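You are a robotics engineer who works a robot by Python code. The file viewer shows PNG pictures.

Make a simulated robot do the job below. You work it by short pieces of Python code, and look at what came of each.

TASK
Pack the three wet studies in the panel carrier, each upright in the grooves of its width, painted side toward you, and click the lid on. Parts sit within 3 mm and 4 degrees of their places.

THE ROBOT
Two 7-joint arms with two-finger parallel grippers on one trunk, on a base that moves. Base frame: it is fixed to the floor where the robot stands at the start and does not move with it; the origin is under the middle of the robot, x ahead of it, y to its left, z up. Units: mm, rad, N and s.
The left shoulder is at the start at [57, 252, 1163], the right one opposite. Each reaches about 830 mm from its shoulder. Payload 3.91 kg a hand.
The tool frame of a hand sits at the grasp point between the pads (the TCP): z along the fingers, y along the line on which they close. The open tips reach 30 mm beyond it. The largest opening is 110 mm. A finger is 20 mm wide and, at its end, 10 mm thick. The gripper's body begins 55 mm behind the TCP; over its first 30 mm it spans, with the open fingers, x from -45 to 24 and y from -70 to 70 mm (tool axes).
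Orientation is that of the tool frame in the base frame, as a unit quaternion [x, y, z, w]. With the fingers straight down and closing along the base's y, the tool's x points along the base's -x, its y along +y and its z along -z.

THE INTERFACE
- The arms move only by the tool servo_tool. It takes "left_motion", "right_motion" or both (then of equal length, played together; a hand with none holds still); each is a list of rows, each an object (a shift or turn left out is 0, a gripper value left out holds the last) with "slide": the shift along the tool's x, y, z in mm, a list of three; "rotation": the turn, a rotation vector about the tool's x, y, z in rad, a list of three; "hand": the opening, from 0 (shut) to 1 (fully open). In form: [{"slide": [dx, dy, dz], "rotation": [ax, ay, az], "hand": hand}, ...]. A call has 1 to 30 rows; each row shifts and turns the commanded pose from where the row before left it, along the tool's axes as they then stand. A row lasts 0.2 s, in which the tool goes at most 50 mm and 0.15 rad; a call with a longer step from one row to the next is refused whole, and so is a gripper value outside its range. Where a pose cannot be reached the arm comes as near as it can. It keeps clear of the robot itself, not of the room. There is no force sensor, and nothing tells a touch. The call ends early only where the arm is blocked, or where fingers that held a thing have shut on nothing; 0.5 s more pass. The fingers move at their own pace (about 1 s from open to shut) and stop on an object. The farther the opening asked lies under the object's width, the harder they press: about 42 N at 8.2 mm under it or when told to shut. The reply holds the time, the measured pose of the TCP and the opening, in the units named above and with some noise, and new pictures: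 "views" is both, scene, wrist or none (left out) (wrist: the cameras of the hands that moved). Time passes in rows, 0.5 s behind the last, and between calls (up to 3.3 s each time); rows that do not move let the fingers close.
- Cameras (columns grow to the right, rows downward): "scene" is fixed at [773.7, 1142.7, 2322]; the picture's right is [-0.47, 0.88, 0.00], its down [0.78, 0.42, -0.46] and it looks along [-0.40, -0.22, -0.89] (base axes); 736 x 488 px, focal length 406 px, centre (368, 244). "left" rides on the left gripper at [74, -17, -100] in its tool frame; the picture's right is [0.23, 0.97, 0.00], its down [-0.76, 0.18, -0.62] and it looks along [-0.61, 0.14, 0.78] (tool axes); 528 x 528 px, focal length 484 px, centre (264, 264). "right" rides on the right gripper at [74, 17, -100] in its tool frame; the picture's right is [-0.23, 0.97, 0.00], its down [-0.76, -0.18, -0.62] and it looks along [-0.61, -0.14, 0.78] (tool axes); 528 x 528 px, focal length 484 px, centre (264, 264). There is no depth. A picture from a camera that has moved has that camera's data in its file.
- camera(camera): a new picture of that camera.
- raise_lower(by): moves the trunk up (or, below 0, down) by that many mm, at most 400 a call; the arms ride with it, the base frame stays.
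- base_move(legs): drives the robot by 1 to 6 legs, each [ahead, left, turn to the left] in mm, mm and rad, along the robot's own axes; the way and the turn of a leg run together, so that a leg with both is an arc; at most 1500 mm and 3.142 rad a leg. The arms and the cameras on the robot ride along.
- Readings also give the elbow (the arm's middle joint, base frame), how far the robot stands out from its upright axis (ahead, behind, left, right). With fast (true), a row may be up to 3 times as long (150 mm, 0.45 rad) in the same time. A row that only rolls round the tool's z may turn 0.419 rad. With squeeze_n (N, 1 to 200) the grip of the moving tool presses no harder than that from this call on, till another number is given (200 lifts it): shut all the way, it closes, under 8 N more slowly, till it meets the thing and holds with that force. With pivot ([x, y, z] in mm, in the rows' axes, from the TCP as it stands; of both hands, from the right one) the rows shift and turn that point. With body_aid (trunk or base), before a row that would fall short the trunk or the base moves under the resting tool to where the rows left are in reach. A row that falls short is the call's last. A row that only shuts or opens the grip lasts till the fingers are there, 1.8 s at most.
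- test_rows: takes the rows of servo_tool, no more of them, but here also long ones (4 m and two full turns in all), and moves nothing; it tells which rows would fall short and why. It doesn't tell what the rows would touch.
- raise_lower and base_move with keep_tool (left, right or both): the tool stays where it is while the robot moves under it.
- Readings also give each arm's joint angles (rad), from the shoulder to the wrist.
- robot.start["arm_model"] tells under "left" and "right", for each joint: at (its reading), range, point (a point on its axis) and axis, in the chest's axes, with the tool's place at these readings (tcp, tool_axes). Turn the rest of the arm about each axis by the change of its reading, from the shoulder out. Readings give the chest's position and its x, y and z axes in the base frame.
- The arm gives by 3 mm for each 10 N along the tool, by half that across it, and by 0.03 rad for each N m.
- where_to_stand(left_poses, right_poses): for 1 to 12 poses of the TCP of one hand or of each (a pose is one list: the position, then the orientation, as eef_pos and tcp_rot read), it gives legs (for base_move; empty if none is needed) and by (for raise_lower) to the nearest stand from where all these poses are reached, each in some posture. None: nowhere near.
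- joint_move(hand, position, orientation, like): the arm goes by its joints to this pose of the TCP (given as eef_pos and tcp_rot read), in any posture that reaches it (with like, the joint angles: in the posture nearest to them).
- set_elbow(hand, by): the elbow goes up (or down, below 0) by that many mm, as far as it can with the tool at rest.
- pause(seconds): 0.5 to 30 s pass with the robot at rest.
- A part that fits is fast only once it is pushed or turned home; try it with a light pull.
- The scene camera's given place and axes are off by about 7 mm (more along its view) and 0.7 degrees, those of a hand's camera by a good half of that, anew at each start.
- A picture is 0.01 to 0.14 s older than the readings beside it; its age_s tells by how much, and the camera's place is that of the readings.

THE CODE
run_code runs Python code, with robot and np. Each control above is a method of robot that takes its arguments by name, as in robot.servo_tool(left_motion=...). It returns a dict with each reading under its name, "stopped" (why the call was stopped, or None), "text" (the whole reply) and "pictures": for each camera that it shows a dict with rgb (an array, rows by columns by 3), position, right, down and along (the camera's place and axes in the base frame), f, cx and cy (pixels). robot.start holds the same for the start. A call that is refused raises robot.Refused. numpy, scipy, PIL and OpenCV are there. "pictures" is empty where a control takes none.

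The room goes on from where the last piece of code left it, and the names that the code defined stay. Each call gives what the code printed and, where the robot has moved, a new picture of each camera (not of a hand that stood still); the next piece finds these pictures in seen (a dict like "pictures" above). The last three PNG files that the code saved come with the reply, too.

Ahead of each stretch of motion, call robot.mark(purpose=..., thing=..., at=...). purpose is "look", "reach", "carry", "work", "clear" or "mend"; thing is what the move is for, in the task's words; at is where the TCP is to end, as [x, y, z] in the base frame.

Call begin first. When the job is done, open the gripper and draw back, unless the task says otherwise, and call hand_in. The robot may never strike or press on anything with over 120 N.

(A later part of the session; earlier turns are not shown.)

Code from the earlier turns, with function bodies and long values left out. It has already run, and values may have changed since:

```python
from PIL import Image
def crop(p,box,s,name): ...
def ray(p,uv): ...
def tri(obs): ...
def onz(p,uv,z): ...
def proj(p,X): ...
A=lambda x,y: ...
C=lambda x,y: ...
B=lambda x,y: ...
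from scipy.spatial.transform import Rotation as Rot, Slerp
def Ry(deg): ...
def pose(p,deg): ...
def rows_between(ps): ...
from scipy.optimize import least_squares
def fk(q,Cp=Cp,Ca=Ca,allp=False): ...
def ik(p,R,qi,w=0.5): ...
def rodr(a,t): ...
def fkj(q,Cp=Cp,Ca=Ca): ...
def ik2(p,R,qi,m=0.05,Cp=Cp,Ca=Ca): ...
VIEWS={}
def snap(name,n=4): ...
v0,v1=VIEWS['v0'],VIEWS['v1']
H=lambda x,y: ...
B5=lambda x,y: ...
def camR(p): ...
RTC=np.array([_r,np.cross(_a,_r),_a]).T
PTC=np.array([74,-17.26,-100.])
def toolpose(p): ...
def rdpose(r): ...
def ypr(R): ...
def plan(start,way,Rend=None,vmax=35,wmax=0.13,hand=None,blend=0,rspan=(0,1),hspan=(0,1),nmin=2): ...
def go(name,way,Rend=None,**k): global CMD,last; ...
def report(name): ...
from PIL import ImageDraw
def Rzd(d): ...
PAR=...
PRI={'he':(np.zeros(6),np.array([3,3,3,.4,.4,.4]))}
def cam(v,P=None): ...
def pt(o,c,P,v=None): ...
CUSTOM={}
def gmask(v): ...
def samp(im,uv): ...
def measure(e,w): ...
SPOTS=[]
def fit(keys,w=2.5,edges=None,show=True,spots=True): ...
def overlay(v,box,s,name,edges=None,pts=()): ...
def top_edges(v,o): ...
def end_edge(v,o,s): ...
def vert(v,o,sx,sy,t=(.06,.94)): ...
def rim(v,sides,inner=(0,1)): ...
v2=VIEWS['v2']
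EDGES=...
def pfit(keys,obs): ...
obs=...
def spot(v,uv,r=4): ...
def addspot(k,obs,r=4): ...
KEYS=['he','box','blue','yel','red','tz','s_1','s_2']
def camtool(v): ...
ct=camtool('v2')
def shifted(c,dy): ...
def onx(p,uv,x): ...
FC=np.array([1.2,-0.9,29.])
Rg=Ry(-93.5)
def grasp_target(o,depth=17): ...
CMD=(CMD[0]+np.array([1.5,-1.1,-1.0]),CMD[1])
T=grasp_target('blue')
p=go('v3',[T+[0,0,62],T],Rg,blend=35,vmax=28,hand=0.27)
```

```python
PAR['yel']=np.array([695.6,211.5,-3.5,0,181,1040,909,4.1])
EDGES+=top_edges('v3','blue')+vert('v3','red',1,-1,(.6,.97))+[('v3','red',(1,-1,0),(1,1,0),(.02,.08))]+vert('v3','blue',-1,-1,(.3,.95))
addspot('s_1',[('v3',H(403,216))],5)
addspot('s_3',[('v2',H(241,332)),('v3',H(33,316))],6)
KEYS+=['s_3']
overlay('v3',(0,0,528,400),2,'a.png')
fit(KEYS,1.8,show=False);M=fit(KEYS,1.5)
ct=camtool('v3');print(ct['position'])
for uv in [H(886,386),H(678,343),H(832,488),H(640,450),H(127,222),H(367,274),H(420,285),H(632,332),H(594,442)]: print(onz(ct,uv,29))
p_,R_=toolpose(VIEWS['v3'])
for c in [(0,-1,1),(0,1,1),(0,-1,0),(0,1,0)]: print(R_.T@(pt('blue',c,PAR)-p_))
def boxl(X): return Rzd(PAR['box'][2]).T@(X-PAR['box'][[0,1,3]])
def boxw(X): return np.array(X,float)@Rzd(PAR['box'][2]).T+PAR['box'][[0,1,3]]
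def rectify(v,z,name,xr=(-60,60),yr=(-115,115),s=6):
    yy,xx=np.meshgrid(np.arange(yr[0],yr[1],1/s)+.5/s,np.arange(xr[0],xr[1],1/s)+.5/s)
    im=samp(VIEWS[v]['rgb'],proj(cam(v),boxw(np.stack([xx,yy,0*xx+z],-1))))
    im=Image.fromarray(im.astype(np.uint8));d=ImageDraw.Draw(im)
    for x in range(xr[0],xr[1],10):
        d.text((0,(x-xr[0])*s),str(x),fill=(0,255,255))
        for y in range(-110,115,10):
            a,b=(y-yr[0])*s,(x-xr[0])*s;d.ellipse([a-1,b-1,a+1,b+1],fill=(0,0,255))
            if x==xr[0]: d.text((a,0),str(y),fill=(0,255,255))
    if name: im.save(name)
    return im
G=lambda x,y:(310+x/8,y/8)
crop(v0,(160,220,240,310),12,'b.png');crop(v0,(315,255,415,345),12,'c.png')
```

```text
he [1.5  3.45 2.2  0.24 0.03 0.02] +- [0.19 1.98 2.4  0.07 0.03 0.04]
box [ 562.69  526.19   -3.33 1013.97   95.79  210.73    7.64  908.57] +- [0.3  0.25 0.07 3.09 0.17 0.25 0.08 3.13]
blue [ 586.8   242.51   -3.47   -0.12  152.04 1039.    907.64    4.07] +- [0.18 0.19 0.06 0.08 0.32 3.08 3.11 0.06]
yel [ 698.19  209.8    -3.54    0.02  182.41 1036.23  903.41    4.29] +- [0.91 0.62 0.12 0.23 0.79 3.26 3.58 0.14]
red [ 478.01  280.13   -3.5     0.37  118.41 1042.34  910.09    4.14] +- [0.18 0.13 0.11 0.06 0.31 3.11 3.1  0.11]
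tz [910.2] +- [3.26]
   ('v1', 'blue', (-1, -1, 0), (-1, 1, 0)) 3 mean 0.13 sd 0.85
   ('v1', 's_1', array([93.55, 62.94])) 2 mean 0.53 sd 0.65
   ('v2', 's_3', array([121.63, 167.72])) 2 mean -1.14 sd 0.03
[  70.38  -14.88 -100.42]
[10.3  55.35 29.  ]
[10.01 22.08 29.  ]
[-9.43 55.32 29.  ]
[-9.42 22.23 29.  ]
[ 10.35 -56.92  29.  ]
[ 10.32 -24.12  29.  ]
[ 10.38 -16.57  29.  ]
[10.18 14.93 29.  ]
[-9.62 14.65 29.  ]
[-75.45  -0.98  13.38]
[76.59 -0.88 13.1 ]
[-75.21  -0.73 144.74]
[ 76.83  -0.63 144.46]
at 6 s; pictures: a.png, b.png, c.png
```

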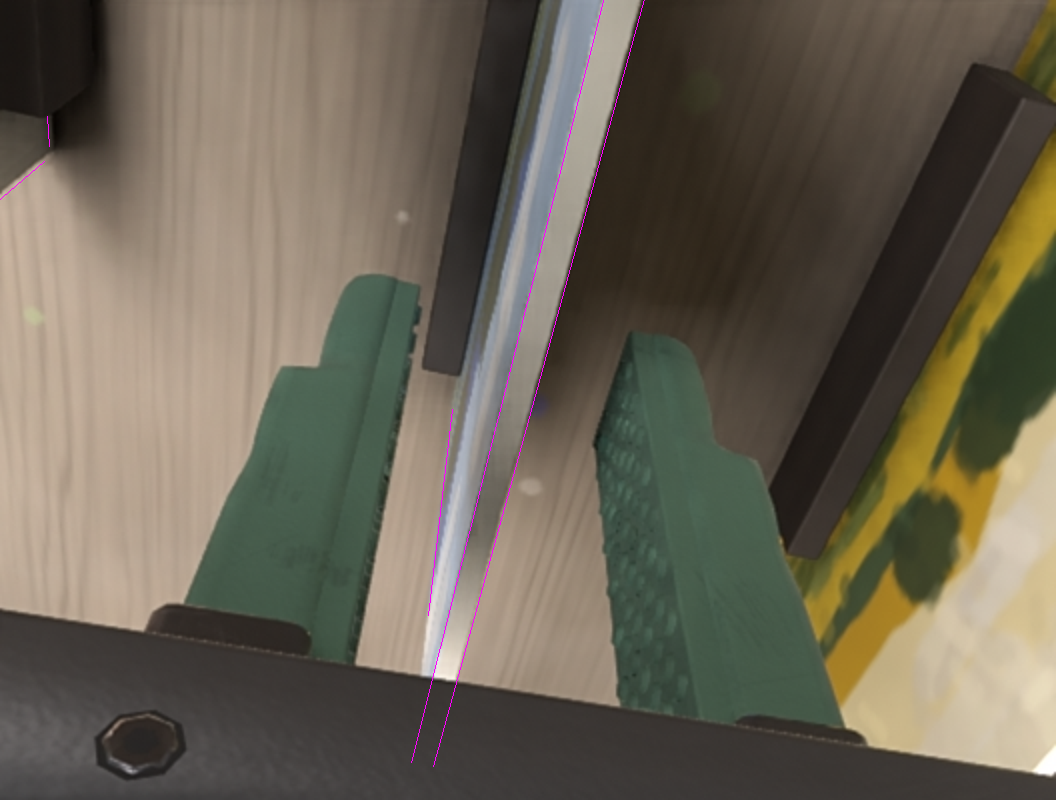

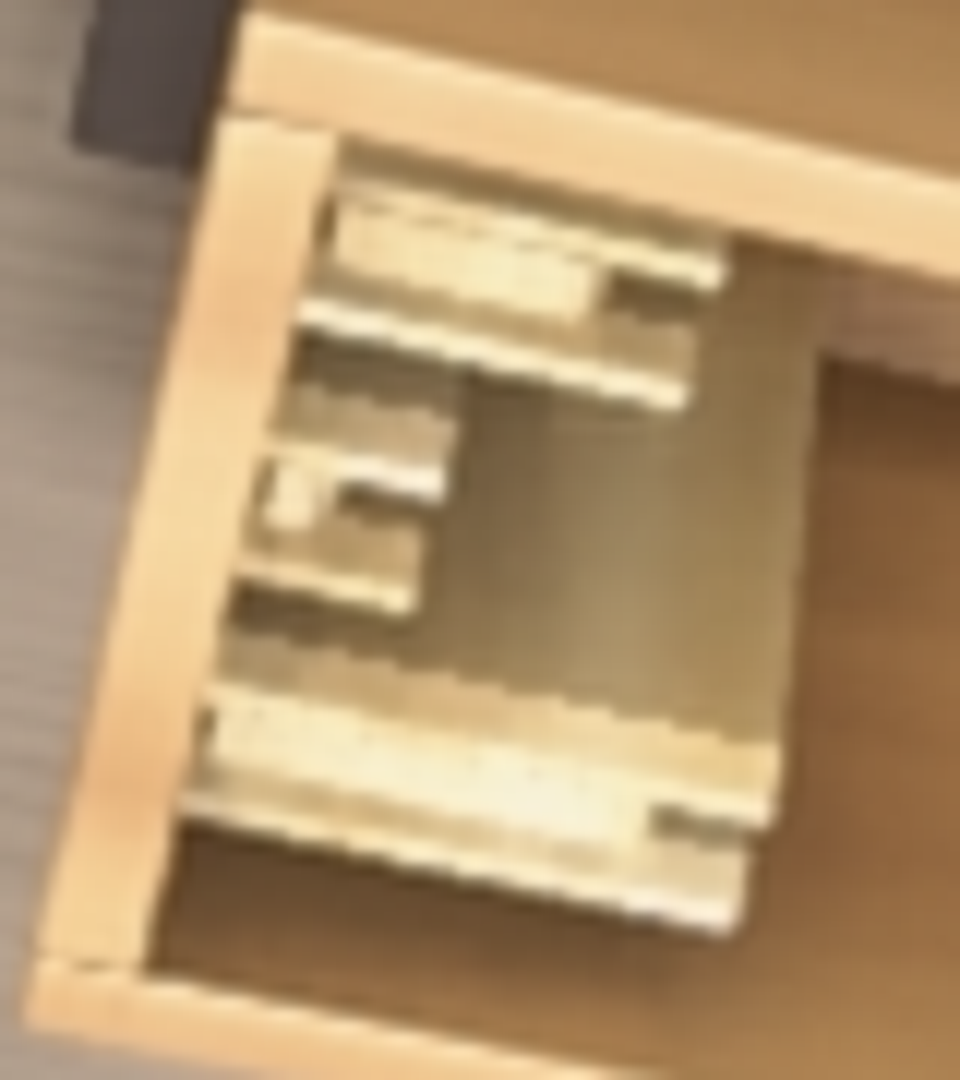

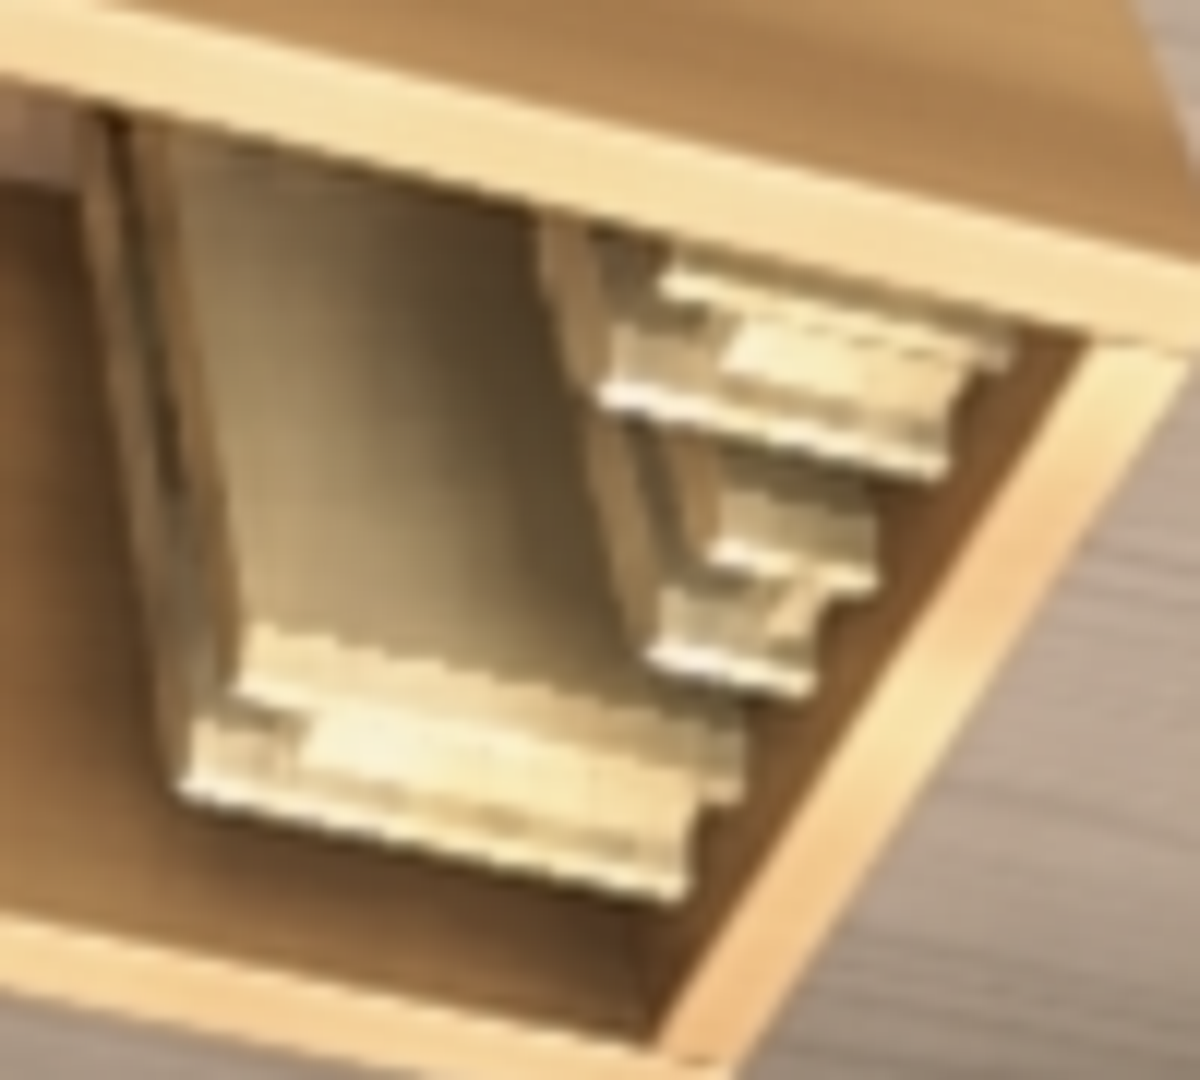

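```python
Bb=lambda x,y:(160+x/12,220+y/12);Cc=lambda x,y:(315+x/12,255+y/12)
for n,a,b in [('n blk',(585,320),(690,84)),('n far fl',(685,410),(793,148)),('m blk',(315,530),(483,432)),('m near fl',(440,502),(588,345)),('m far fl',(412,615),(579,485)),('m far fl in',(416,585),(579,458)),('f blk',(637,850),(816,700)),('f near fl',(772,828),(931,615)),('f far fl',(735,935),(915,750))]:
    X,e=tri([(cam('v0'),Bb(*a)),(cam('v1'),G(*b))]);print(n,boxl(X),e)
print('floor',boxl(tri([(cam('v0'),Bb(818,350)),(cam('v1'),G(915,528))])[0]))
for z in (-3,-6):
  print(z,[boxl(onz(cam('v0'),Cc(*u),PAR['box'][3]+z)) for u in [(722,365),(598,402),(660,295),(765,628),(645,665),(298,757),(178,795)]])
def onbx(v,uv,x):
    o,d=ray(cam(v),uv);o=boxl(o);d=Rzd(PAR['box'][2]).T@d;return o+d*(x-o[0])/d[0]
print(onbx('v1',G(1000,520),40.2),onbx('v0',Bb(880,365),40.2))
rectify('v0',-3,'a.png',s=5);rectify('v1',-3,'b.png',s=5)
```

```text
n blk [-22.49 -77.55  -9.36] [0.1, 0.1]
n far fl [-17.34 -69.13  -8.56] [0.0, 0.0]
m blk [  2.14 -92.32  -9.78] [0.2, 0.2]
m near fl [ -4.16 -84.29  -8.44] [0.0, 0.0]
m far fl [  6.67 -84.24  -8.28] [0.0, 0.0]
m far fl in [  4.8  -84.3   -9.41] [0.1, 0.1]
f blk [ 26.79 -62.62 -10.54] [0.3, 0.3]
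f near fl [ 19.99 -53.79  -8.86] [0.1, 0.1]
f far fl [ 31.22 -53.95  -8.49] [0.1, 0.1]
floor [ 29.53 -44.94 -75.48]
-3 [array([-27.18,  73.92,  -3.  ]), array([-21.2 ,  66.54,  -3.  ]), array([-32.16,  66.66,  -3.  ]), array([-3.41, 88.41, -3.  ]), array([ 2.84, 81.12, -3.  ]), array([19.77, 58.95, -3.  ]), array([26.38, 51.4 , -3.  ])]
-6 [array([-24.95,  75.54,  -6.  ]), array([-18.91,  68.08,  -6.  ]), array([-29.98,  68.21,  -6.  ]), array([-0.97, 90.16, -6.  ]), array([ 5.34, 82.8 , -6.  ]), array([22.43, 60.43, -6.  ]), array([29.1 , 52.81, -6.  ])]
[ 40.2  -21.4  -96.36] [ 40.2  -44.45 -97.39]
at 6 s; pictures: a.png, b.png
```

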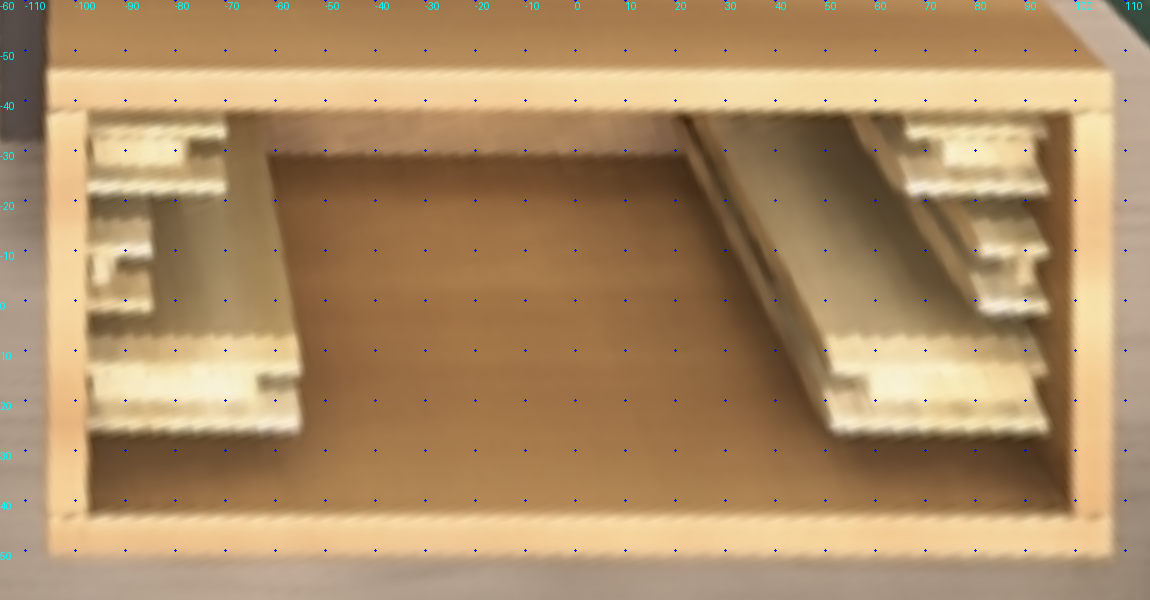

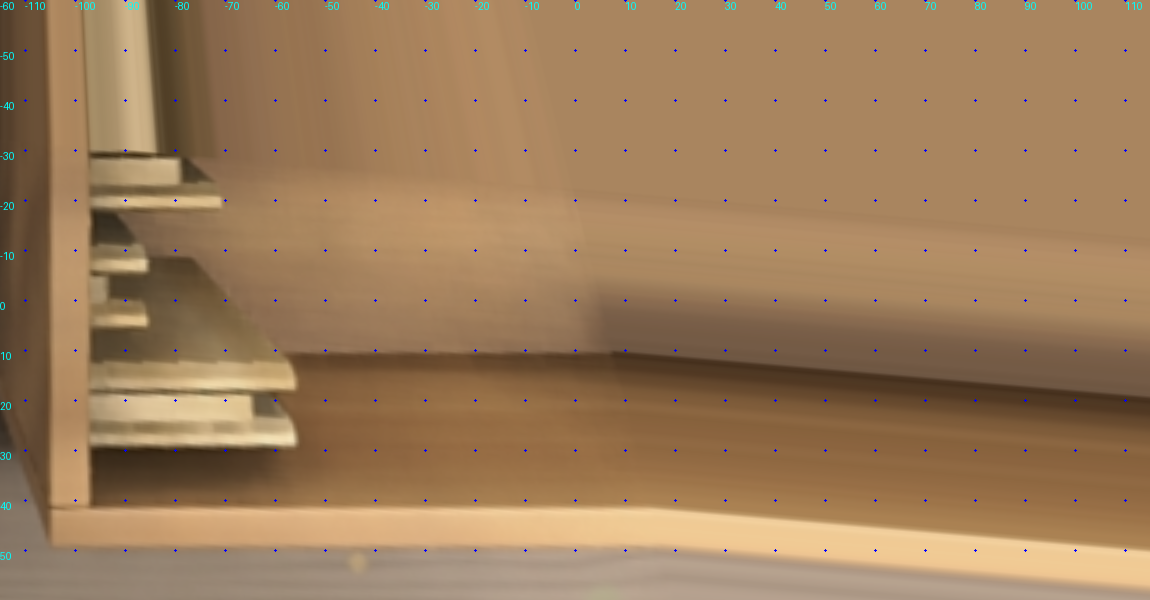

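```python
def grip(name,h,**k):
    global last
    last=robot.servo_tool(left_motion=[{'hand':h}],**k);return report(name)
p=grip('v4',0.0)
overlay('v4',(0,0,528,400),2,'a.png',edges=top_edges('v4','blue'))
```

```text
v4 t 6.8 stopped None width 2.9 q [-0.182, 2.196, 0.553, 1.918, 2.011, -1.276, -0.625]
 cmd [ 587.6   241.24 1051.49] [-93.5   0.    0. ]
 cam [ 587.6   241.91 1052.24] [-93.42  -0.11   0.  ]
 rd  [ 585.4  242.7 1053.1] [-93.32  -0.16   0.17]
at 7 s; pictures: scene, left, a.png
```

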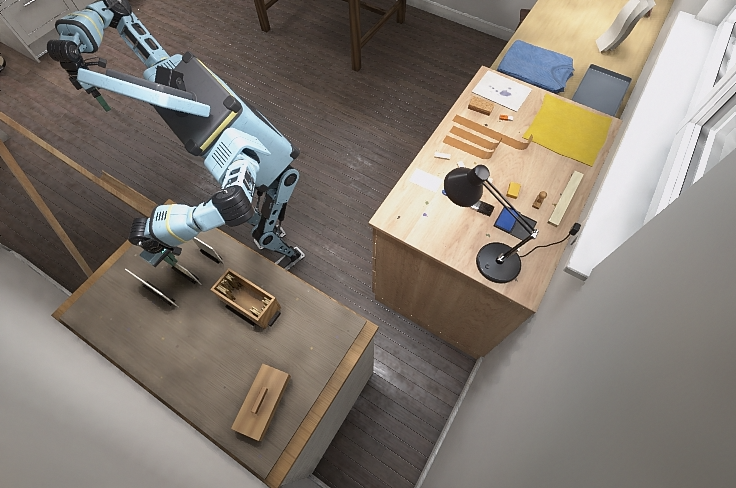

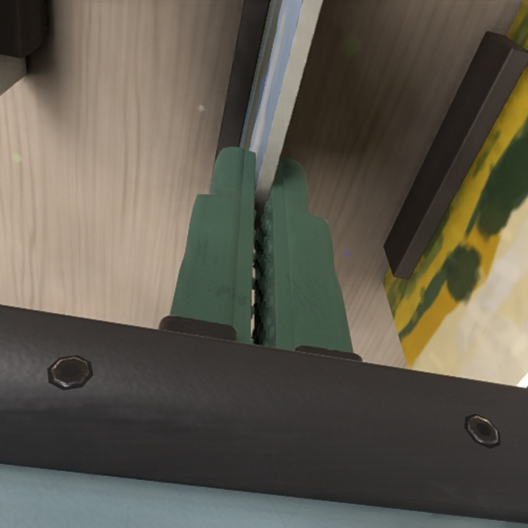

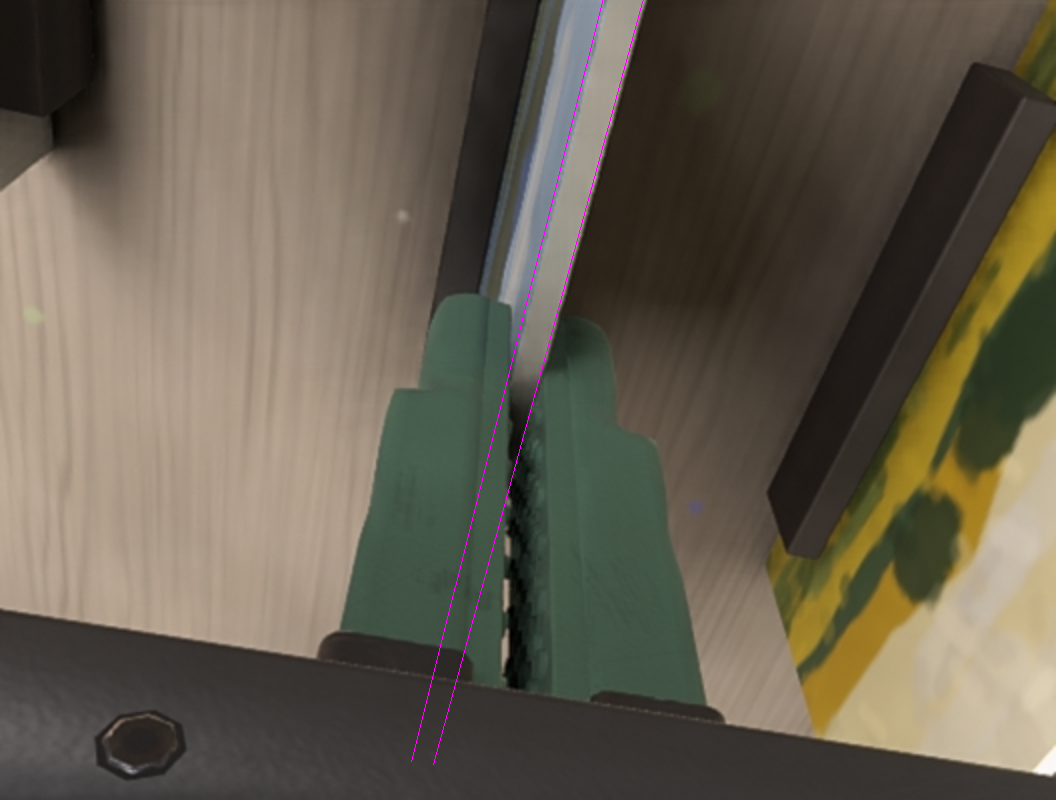

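```python
def inhand(o,v):
    p_,R_=toolpose(VIEWS[v]);return R_.T@(pt(o,(0,0,0),PAR)-p_)
IH=inhand('blue','v4');print(IH)
Rg=Ry(-90+PAR['box'][2]-0.05)
T=boxw([-24.2,0,25])-Rg@IH;print(T)
robot.mark(purpose='carry',thing='blue study (150 mm)',at=[float(v) for v in boxw([-24.2,0,-97])-Rg@IH])
p=go('v5',[np.r_[CMD[0][:2],T[2]+6],T],Rg,blend=65,vmax=34)
overlay('v5',(0,0,528,400),2,'a.png',edges=rim('v5','nfr'))
```

```text
[  0.83  -0.58 144.6 ]
[ 539.06  526.73 1183.57]
v5 t 10.1 stopped None width 2.9 q [0.972, 2.004, -0.305, 1.634, 1.967, -1.82, -1.33]
 cmd [ 539.06  526.73 1183.57] [-93.38   0.     0.  ]
 cam [ 540.23  527.56 1185.18] [-93.53   0.03  -0.26]
 rd  [ 538.3  527.7 1184.9] [-93.56  -0.01  -0.16]
at 10 s; pictures: scene, left, a.png
```

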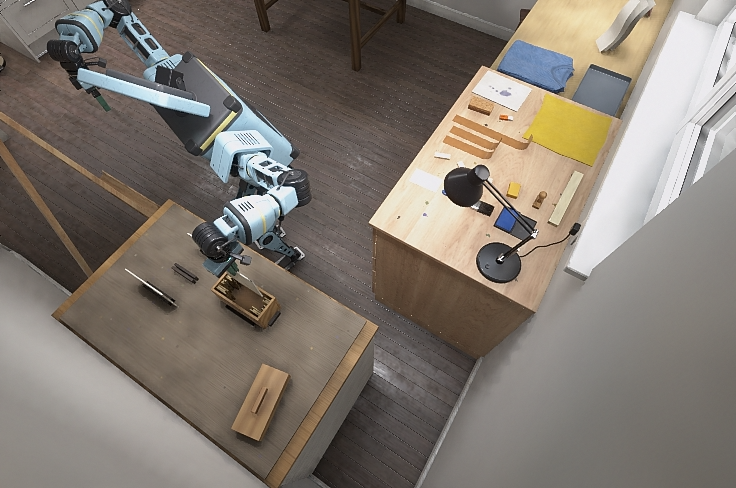

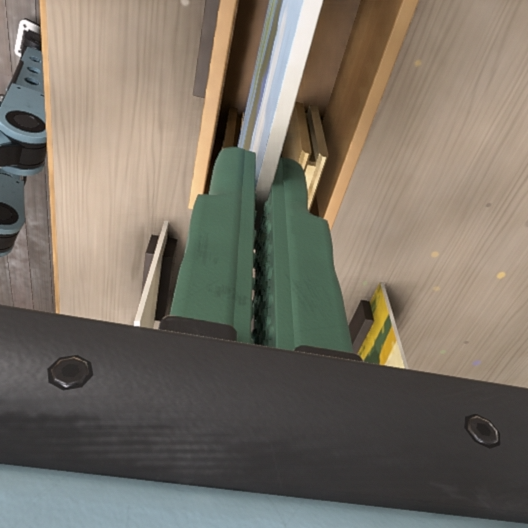

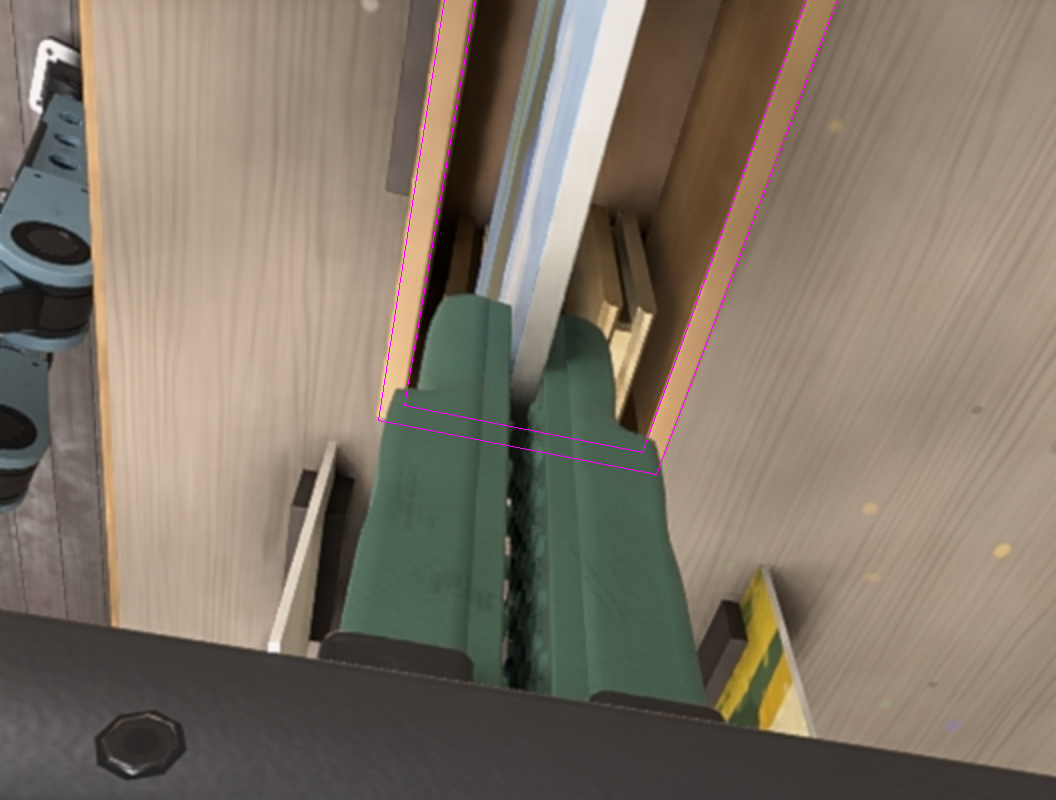

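```python
addspot('s_2',[('v5',H(869,508))],5)
for k,a,b,r_ in [('s_4',(534,551),(1002,550),6),('s_5',(469,477),(872,577),5),('s_6',(659,466),(977,409),4),('s_7',(876,251),(836,126),4),('s_8',(370,579),(932,685),3),('s_9',(331,617),(952,726),6)]:
    addspot(k,[('v1',H(*a)),('v5',H(*b))],r_);KEYS.append(k)
    print(k,tri([(cam('v1'),spot('v1',H(*a),r_)),(cam('v5'),spot('v5',H(*b),r_))]))
EDGES+=rim('v5','nf')+vert('v5','red',1,1)+vert('v5','red',-1,1)+vert('v5','yel',1,1,(.3,.95))+vert('v4','yel',-1,-1,(.5,.95))
overlay('v5',(100,200,428,380),3,'a.png')
overlay('v5',(275,90,345,220),8,'b.png',pts=[boxw(x) for x in [(26.8,-62.5,-10),(21.8,-62.5,-10),(20,-53.9,-8.6),(31.1,-53.9,-8.5)]])
overlay('v1',(0,150,250,310),4,'c.png')
```

```text
s_4 (array([818.69, 330.18, 905.33]), [0.1, 0.1])
s_5 (array([761.46, 302.07, 905.75]), [0.2, 0.2])
s_6 (array([768.72, 405.64, 905.48]), [0.1, 0.1])
s_7 (array([659.47, 512.91, 902.19]), [2.3, 2.3])
s_8 (array([825.86, 230.3 , 905.35]), [0.3, 0.3])
s_9 (array([853.26, 198.71, 905.12]), [0.2, 0.2])
at 10 s; pictures: a.png, b.png, c.png
```

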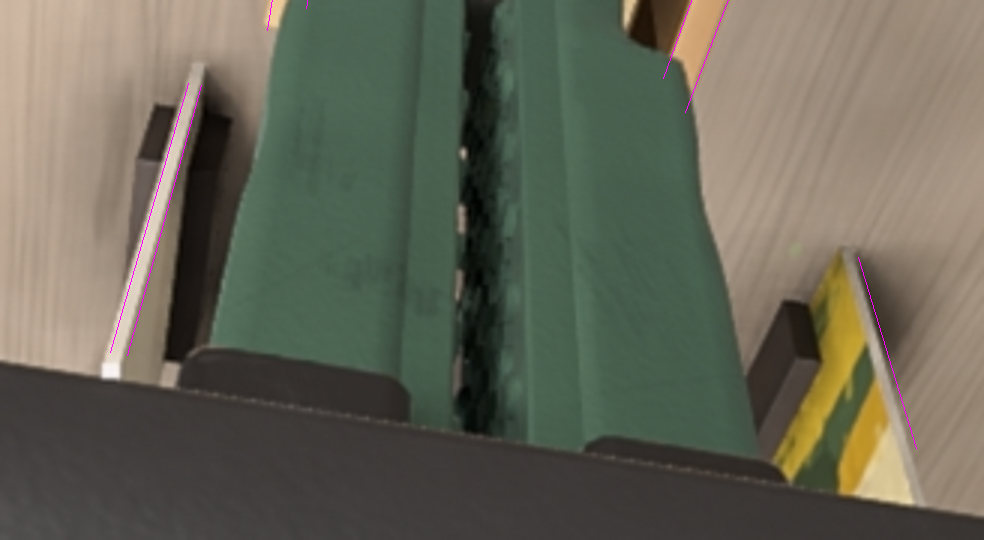

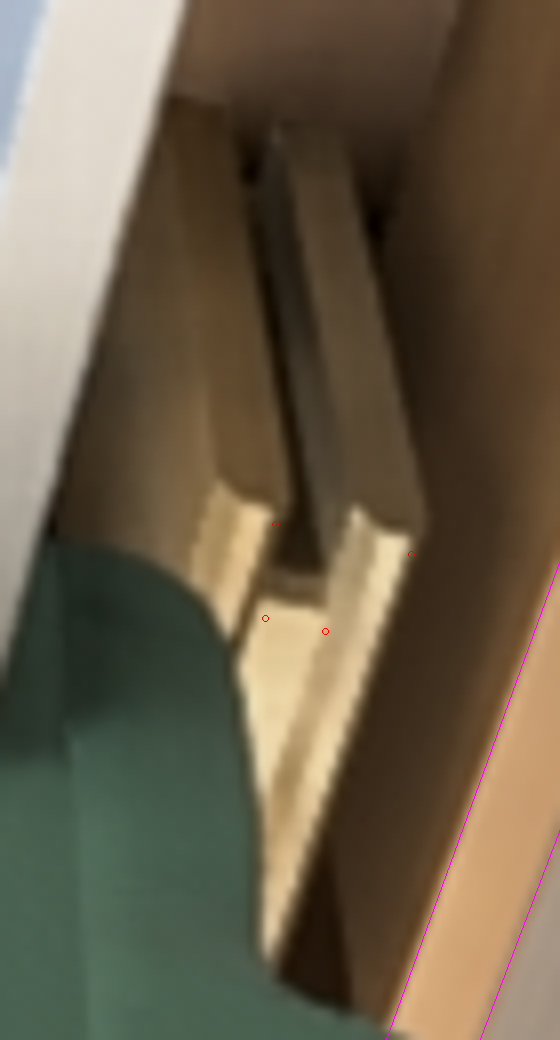

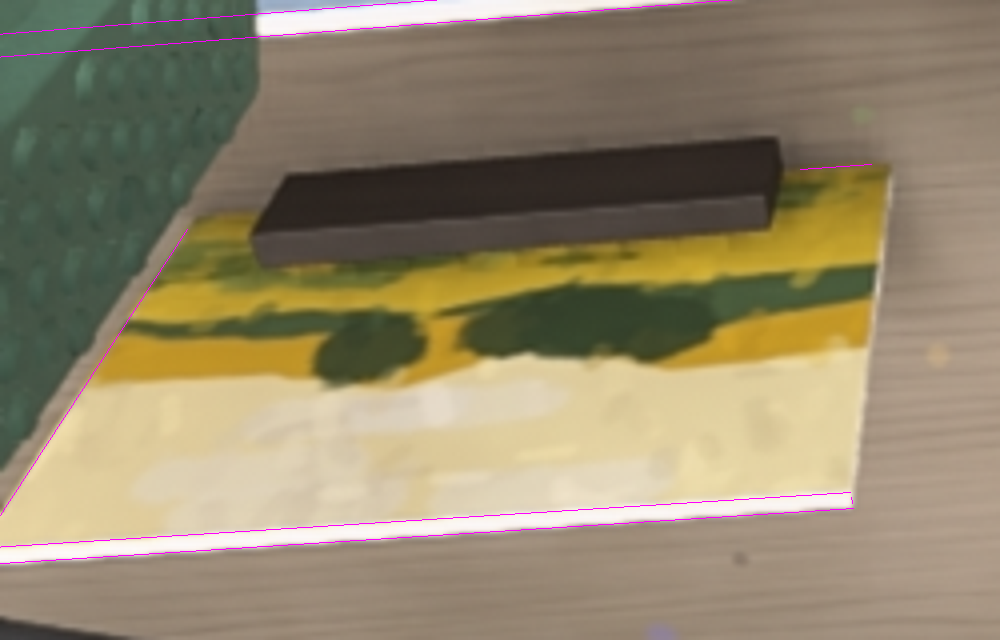

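```python
SPOTS=[s for s in SPOTS if s[1]!='s_7'];KEYS.remove('s_7')
addspot('s_10',[('v1',H(432,357)),('v2',H(853,107)),('v5',H(730,566))],5);KEYS.append('s_10')
addspot('s_11',[('v2',H(566,444)),('v3',H(530,487))],5)
SPOTS=[s for s in SPOTS if s[1]!='s_11']
PAR['gr']=np.array([24.2,62.0,53.6,-10,-8.8]);PRI['gr']=(PAR['gr'].copy(),np.array([.3,1,1,1,1]))
def grpt(c,P,v):
    i,s,k,dx=c;g=P['gr'];b=P['box'];ex={-1:15,0:30,1:0}[i]
    return Rzd(b[2])@np.array([i*g[0]+dx,s*(ex+(g[1] if k=='b' else g[2])),g[3] if k=='b' else g[4]])+b[[0,1,3]]
CUSTOM['gr']=grpt
def gre(v,i,s,kinds='bf'):
    o=[]
    if 'b' in kinds: o.append((v,'gr',(i,s,'b',-1.8),(i,s,'b',0.8)))
    if 'f' in kinds: o+=[(v,'gr',(i,s,'f',4.8),(i,s,'f',6.2)),(v,'gr',(i,s,'f',-4.8),(i,s,'f',-6.2))]
    return o
def adddelta(v,sp=.25,sr=.03):
    PAR['d_'+v]=np.zeros(6);PRI['d_'+v]=(np.zeros(6),np.array([sp]*3+[sr]*3));KEYS.append('d_'+v)
adddelta('v0',1.,.1)
for v in ('v1','v2','v3','v5'): adddelta(v)
fit(KEYS,2.2,show=False)
EDGES+=gre('v5',1,-1)+gre('v1',1,-1)+gre('v1',0,-1)+gre('v1',-1,-1,'b')+gre('v0',1,-1)+gre('v0',1,1)+gre('v0',-1,-1)+gre('v0',-1,1)+gre('v0',0,-1,'f')+gre('v0',0,1,'f')
KEYS.append('gr')
fit(KEYS,2.2,show=False);M=fit(KEYS,1.5)
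overlay('v5',(275,90,345,220),8,'b.png');overlay('v1',(310,0,450,140),7,'a.png');overlay('v2',(0,0,528,350),2,'c.png')
IH=inhand('blue','v4');p_,R_=toolpose(VIEWS['v5']);print(IH,boxl(p_+R_@IH))
```

```text
he [ 1.93  2.33  2.73 -0.01  0.16  0.02] +- [0.4  1.92 2.37 0.07 0.06 0.07]
box [ 563.3   527.2    -3.28 1014.39   95.88  210.64    7.57  909.68] +- [0.43 0.44 0.09 3.02 0.21 0.4  0.07 3.06]
blue [ 587.57  244.22   -3.32   -0.32  151.08 1039.6   908.46    4.01] +- [0.38 0.46 0.09 0.1  0.47 3.02 3.06 0.06]
yel [ 696.23  213.43   -3.37   -0.11  179.8  1040.34  910.34    4.18] +- [0.62 0.59 0.12 0.19 0.56 3.06 3.12 0.13]
red [ 478.67  280.54   -3.49    0.01  119.61 1039.56  909.86    4.12] +- [0.37 0.38 0.12 0.1  0.4  3.05 3.03 0.1 ]
tz [910.5] +- [3.1]
d_v0 [-0.32  0.21 -0.04  0.02 -0.04 -0.08] +- [0.61 0.62 0.62 0.07 0.07 0.06]
d_v1 [ 0.04  0.11 -0.19 -0.01  0.01 -0.  ] +- [0.25 0.26 0.3  0.03 0.03 0.03]
d_v2 [ 0.03 -1.32  0.02  0.02  0.02  0.01] +- [0.19 0.38 0.21 0.03 0.03 0.03]
d_v3 [ 0.14 -0.05  0.02  0.01 -0.   -0.  ] +- [0.2  0.23 0.24 0.03 0.03 0.03]
d_v5 [-0.01  0.19  0.1  -0.01 -0.01  0.  ] +- [0.24 0.3  0.25 0.03 0.03 0.03]
gr [ 24.2   62.37  54.16 -10.06  -8.88] +- [0.3  0.16 0.14 0.26 0.22]
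   ('v3', 'blue', (-1, -1, 1), (-1, -1, 0)) 13 mean 0.54 sd 0.78
   ('v2', 's_3', array([121.63, 167.72])) 2 mean -0.79 sd 0.49
   ('v2', 's_10', array([426.76,  53.27])) 2 mean 0.55 sd 0.28
   ('v5', 's_10', array([369.72, 287.  ])) 2 mean -3.83 sd 0.34
[  2.59   0.55 143.78] [-23.14   1.71  27.01]
at 10 s; pictures: b.png, a.png, c.png
```

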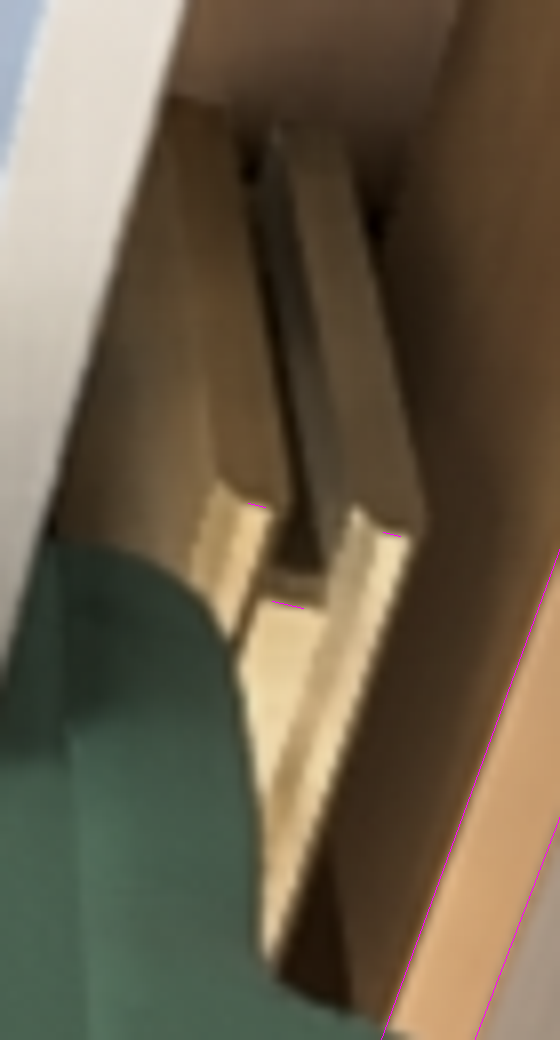

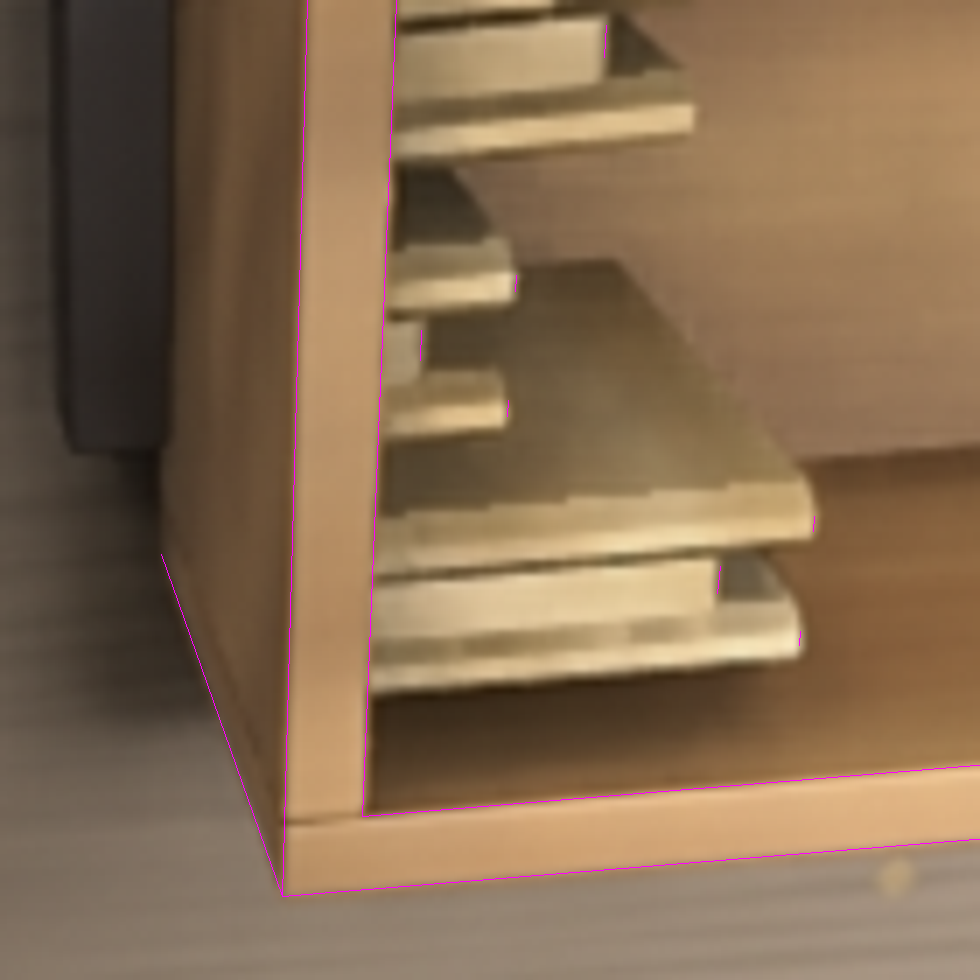

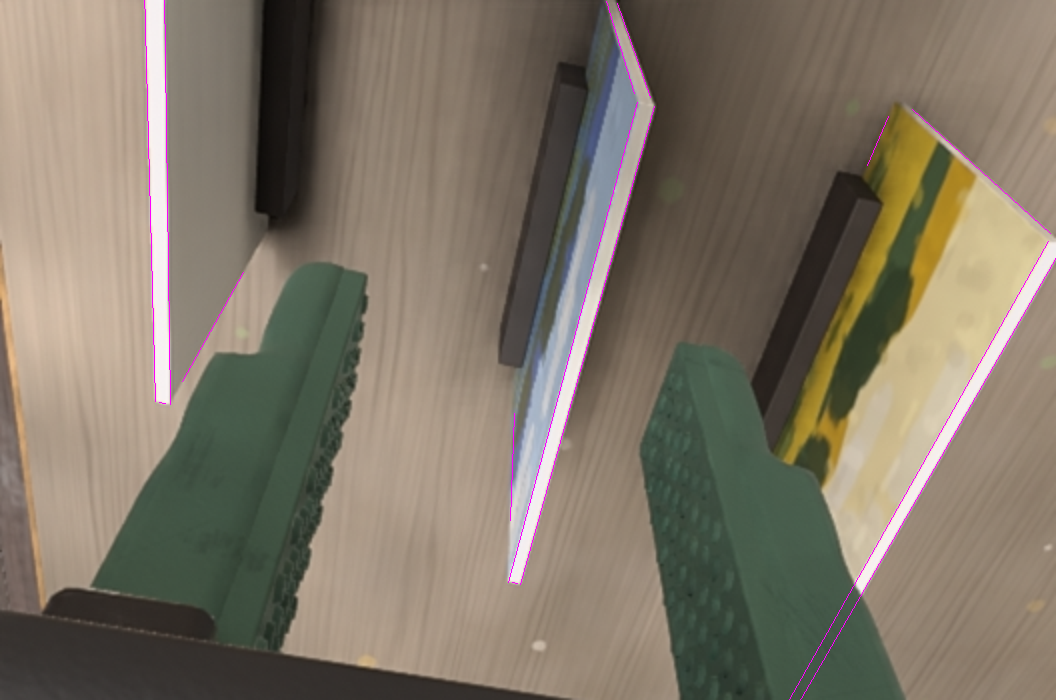

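```python
p=snap('v5b')
for v in ('v5','v5b'):
    a,b=toolpose(VIEWS[v]);print(a,ypr(b),VIEWS[v]['age_s'],spot(v,H(1002,550),6),spot(v,H(869,508),5),spot(v,H(836,126),5))
print(spot('v3',H(403,216),5),spot('v4',H(403,216),5),spot('v3',H(33,316),6),spot('v4',H(33,316),6))
# stands: two rails about each study's slot
PAR['st']=np.array([45.,12.5,2.6,25.]) # half length, outer, inner, height
for o in ('blue','yel','red'):
    PAR['st_'+o]=np.r_[PAR[o][:2],45.]
    def f(c,P,v,o=o):
        s=P['st'];q=P['st_'+o];return Rzd(P['box'][2])@np.array([np.sign(c[0])*(s[1] if abs(c[0])==2 else s[2]),c[1]*q[2],c[2]*s[3]])+[q[0],q[1],P['tz'][0]]
    CUSTOM['st_'+o]=f
Q=lambda x,y:(x/4,150+y/4)
obs=[('v1','st_blue',(-2,1,0),H(377,139)),('v1','st_blue',(-2,-1,0),H(138,158)),('v1','st_blue',(-2,-1,1),H(118,182)),('v1','st_blue',(-1,-1,1),H(123,203)),('v1','st_blue',(-1,1,1),H(372,182)),
('v2','st_blue',(-2,1,0),H(559,62)),('v2','st_blue',(-2,-1,1),H(499,362)),('v3','st_blue',(-2,-1,1),H(423,370)),('v3','st_blue',(-1,-1,1),H(460,376)),
('v1','st_yel',(-2,1,0),Q(779,137)),('v1','st_yel',(-2,-1,0),Q(285,174)),('v1','st_yel',(-2,-1,1),Q(250,233)),('v1','st_yel',(-1,1,1),Q(770,227)),('v2','st_yel',(-2,1,0),H(837,171)),('v4','st_yel',(-2,1,0),H(973,63)),('v4','st_yel',(-2,-1,0),H(767,493)),('v4','st_yel',(-2,-1,1),H(787,552)),('v5','st_yel',(-2,1,0),H(721,600)),
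('v5','st_red',(-2,1,0),H(303,469)),('v5','st_red',(2,1,0),H(355,479)),('v5','st_red',(-2,1,1),H(291,504)),('v3','st_red',(2,-1,1),H(42,117)),('v0','st_red',(-2,1,0),B5(435,186)),('v0','st_red',(-1,1,1),B5(387,293)),('v0','st_red',(-2,-1,0),B5(8,66))]
pfit(['st','st_blue','st_yel','st_red'],obs)
```

```text
[ 540.23  527.56 1185.18] [-93.53   0.03  -0.26] 0.043 [501.13 275.17] [435.03 254.42] [417.96  63.13]
[ 540.23  527.56 1185.18] [-93.53   0.03  -0.26] 0.043 [501.12 275.19] [435.01 254.41] [417.97  63.1 ]
[200.96 108.28] [200.98 107.91] [ 15.93 157.57] [ 15.86 157.12]
[  0.1  -0.5  -0.2   0.7  -1.1   0.2   0.1   0.3   0.4  -0.1  -0.2   0.5
   0.2   1.3   0.4  -0.9  -0.7  -0.4  -0.4  -0.1  -0.1   0.2  -0.5   0.7
   0.2   0.3   0.6  -0.1  -0.4   0.1  -0.1  -0.7  -0.3  -0.2   0.8  -0.5
  -0.   -0.   -1.   -0.4   0.1   0.9   0.5  -0.7   0.4   0.2  -0.3   0.6
 -14.1  -3.4]
st [45.   11.79  3.01 28.84]
st_blue [587.41 244.38  52.43]
st_yel [696.27 213.08  62.97]
st_red [478.63 281.01  41.65]
at 10 s; pictures: none, as the robot has not moved
```

```python
SPOTS=[s for s in SPOTS if not(s[1]=='s_10' and s[0]=='v5')]
def ste(v,o,*prs): return [(v,'st_'+o,a,b,(.2,.8)) for a,b in prs]
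def vv(sx,sy): return ((sx,sy,0),(sx,sy,1))
def ll(sx,z): return ((sx,-1,z),(sx,1,z))
def ee(s,sy,z): return ((2*s,sy,z),(s,sy,z))
EDGES+=ste('v1','blue',ll(-2,0),ll(-1,1),vv(-2,-1),ee(-1,-1,1),vv(-1,1))+ste('v1','yel',ll(-2,0),ll(-1,1),vv(-2,-1),ee(-1,-1,1),vv(-1,1),ee(-1,1,0))
EDGES+=ste('v2','blue',ee(-1,1,0),ee(-1,-1,1),ll(-2,0))+ste('v3','blue',ee(-1,-1,1),ll(-2,1))+ste('v2','yel',ee(-1,1,0),vv(-1,1),ll(-1,1),ll(-2,0))
EDGES+=ste('v3','yel',ee(-1,1,0),vv(-1,1),ll(-1,1),ll(-2,0),ee(-1,-1,1))+ste('v4','yel',ee(-1,1,0),vv(-1,1),ll(-1,1),ll(-2,0),ee(-1,-1,1),vv(-2,-1))
EDGES+=ste('v3','red',ee(1,-1,1))+ste('v4','red',ee(1,-1,1))+ste('v5','red',ee(-1,1,0),ee(1,1,0),vv(-2,1))+ste('v5','yel',ee(-1,1,0),vv(-1,1))+ste('v0','red',ll(-2,0),ee(-1,1,0),vv(-1,1))
addspot('s_1',[('v4',H(403,216))],5);addspot('s_3',[('v4',H(33,316))],6);adddelta('v4')
KEYS+=['st','st_blue','st_yel','st_red']
for v in ('v1','v2','v3','v4','v5'): PRI['d_'+v]=(np.zeros(6),np.array([.6]*3+[.06]*3))
for o,w_ in (('blue',150),('yel',180),('red',120)):
    PRI[o]=(np.array([*PAR[o][:2],-3.4,0,w_,1040,910,4]),np.array([99,99,1,.5,.5,10,10,.5]))
fit(KEYS,2,show=False);M=fit(KEYS,1.5)
def truetool(v):
    # tool pose that goes with the fitted camera of this view
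    c=cam(v);h=PAR['he'];Rc=np.array([c['right'],c['down'],c['along']]).T
    Rn=Rc@Rot.from_rotvec(np.radians(h[3:])).as_matrix().T;pn=c['position']-Rn@h[:3];R=Rn@RTC.T;return pn-R@PTC,R
def inhand(o,v,c=(0,0,0)):
    p_,R_=truetool(v);return R_.T@(pt(o,c,PAR)-p_)
for v in('v3','v4'):
    IH=inhand('blue',v);p_,R_=truetool('v5');print(inhand('blue',v,(0,0,1)),IH,boxl(p_+R_@IH),ypr(R_))
# the study as it hangs in the hand: y at top, lean, yaw
def hp(c,P,v):
    p_,R_=truetool(v);q=P['hp'];z=HP[2] if c[2] else HP[2]+130
    x=HP[0]+c[1]*HP[1]/2
    return p_+R_@np.array([x,q[0]+c[0]*q[3]/2+np.radians(q[1])*(z-HP[2])+np.radians(q[2])*x,z])
CUSTOM['hp']=hp;HP=[IH[0],150,IH[2]-130];PAR['hp']=np.array([-.5,0,0,4.1])
for v in ('v4','v5'):
    E=[(v,'hp',(s,-1,1),(s,1,1),(.58,.85)) for s in (-1,1)]+[(v,'hp',(-1,-1,0),(-1,1,0),(.3,.7))]
    fit(['hp'],2.5,E,spots=False)
overlay('v5',(200,0,360,200),5,'a.png',edges=E)
print([boxl(pt('hp',c,PAR,'v5')) for c in [(0,-1,0),(0,1,0),(0,0,1)]])
```

```text
he [1.55 2.55 3.09 0.02 0.14 0.01] +- [0.68 2.01 2.47 0.07 0.1  0.12]
box [ 562.75  526.61   -3.32 1015.79   95.45  209.85    7.54  911.48] +- [0.82 0.75 0.15 3.11 0.22 0.41 0.07 3.14]
blue [ 586.94  244.54   -3.29   -0.18  150.47 1040.64  910.6     3.97] +- [0.67 0.72 0.15 0.11 0.4  3.1  3.14 0.06]
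yel [ 695.25  213.43   -3.3    -0.14  179.73 1041.16  911.28    4.14] +- [0.82 0.88 0.17 0.19 0.42 3.13 3.17 0.13]
red [ 478.35  280.65   -3.43   -0.1   119.77 1040.24  910.87    4.09] +- [0.64 0.63 0.17 0.1  0.32 3.12 3.12 0.1 ]
tz [911.79] +- [3.12]
d_v0 [-0.3   0.4  -0.21 -0.02 -0.02 -0.04] +- [0.78 0.76 0.75 0.07 0.07 0.06]
d_v1 [ 0.24  0.37 -1.09  0.05  0.02  0.04] +- [0.56 0.58 0.62 0.06 0.05 0.05]
d_v2 [-0.1  -1.29 -0.19 -0.01  0.03 -0.03] +- [0.37 0.54 0.4  0.05 0.05 0.05]
d_v3 [ 0.06 -0.22  0.4   0.01 -0.02 -0.01] +- [0.38 0.44 0.44 0.05 0.04 0.04]
d_v5 [ 0.01  0.85  0.14 -0.02 -0.03  0.02] +- [0.55 0.61 0.46 0.05 0.05 0.05]
gr [ 24.2   62.07  53.89 -10.03  -8.84] +- [0.3  0.16 0.15 0.26 0.22]
d_v4 [-0.04 -0.12  0.54 -0.    0.01  0.  ] +- [0.41 0.43 0.45 0.05 0.05 0.04]
st [45.   12.4   3.25 29.9 ] +- [50.   22.36 22.36  0.23]
st_blue [586.8  244.96  52.3 ] +- [22.32  1.48  0.13]
st_yel [695.55 213.5   62.67] +- [22.33  1.57  0.14]
st_red [478.72 281.    41.71] +- [22.33  1.45  0.14]
   ('v1', 'blue', (-1, -1, 0), (-1, 1, 0)) 3 mean 0.25 sd 0.80
   ('v3', 'blue', (-1, -1, 1), (-1, -1, 0)) 12 mean 0.45 sd 0.77
   ('v1', 'st_blue', (-1, -1, 1), (-1, 1, 1)) 12 mean -0.06 sd 0.73
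   ('v2', 's_3', array([121.63, 167.72])) 2 mean -0.72 sd 0.07
[ 2.66 -0.94 11.14] [  2.91  -0.48 141.18] [-23.54   1.8   28.67] [-93.56   0.01  -0.27]
[ 2.86 -0.85 11.11] [  3.11  -0.46 141.14] [-23.53   2.01  28.7 ] [-93.56   0.01  -0.27]
hp [-0.44  0.2  -0.09  3.88] +- [0.09 0.05 0.13 0.06]
hp [-0.47 -0.07 -0.06  3.89] +- [0.1  0.05 0.14 0.06]
[array([-23.92, -72.99,  28.69]), array([-23.46,  77.01,  28.72]), array([-22.93,   1.99, 158.7 ])]
at 10 s; pictures: a.png
```

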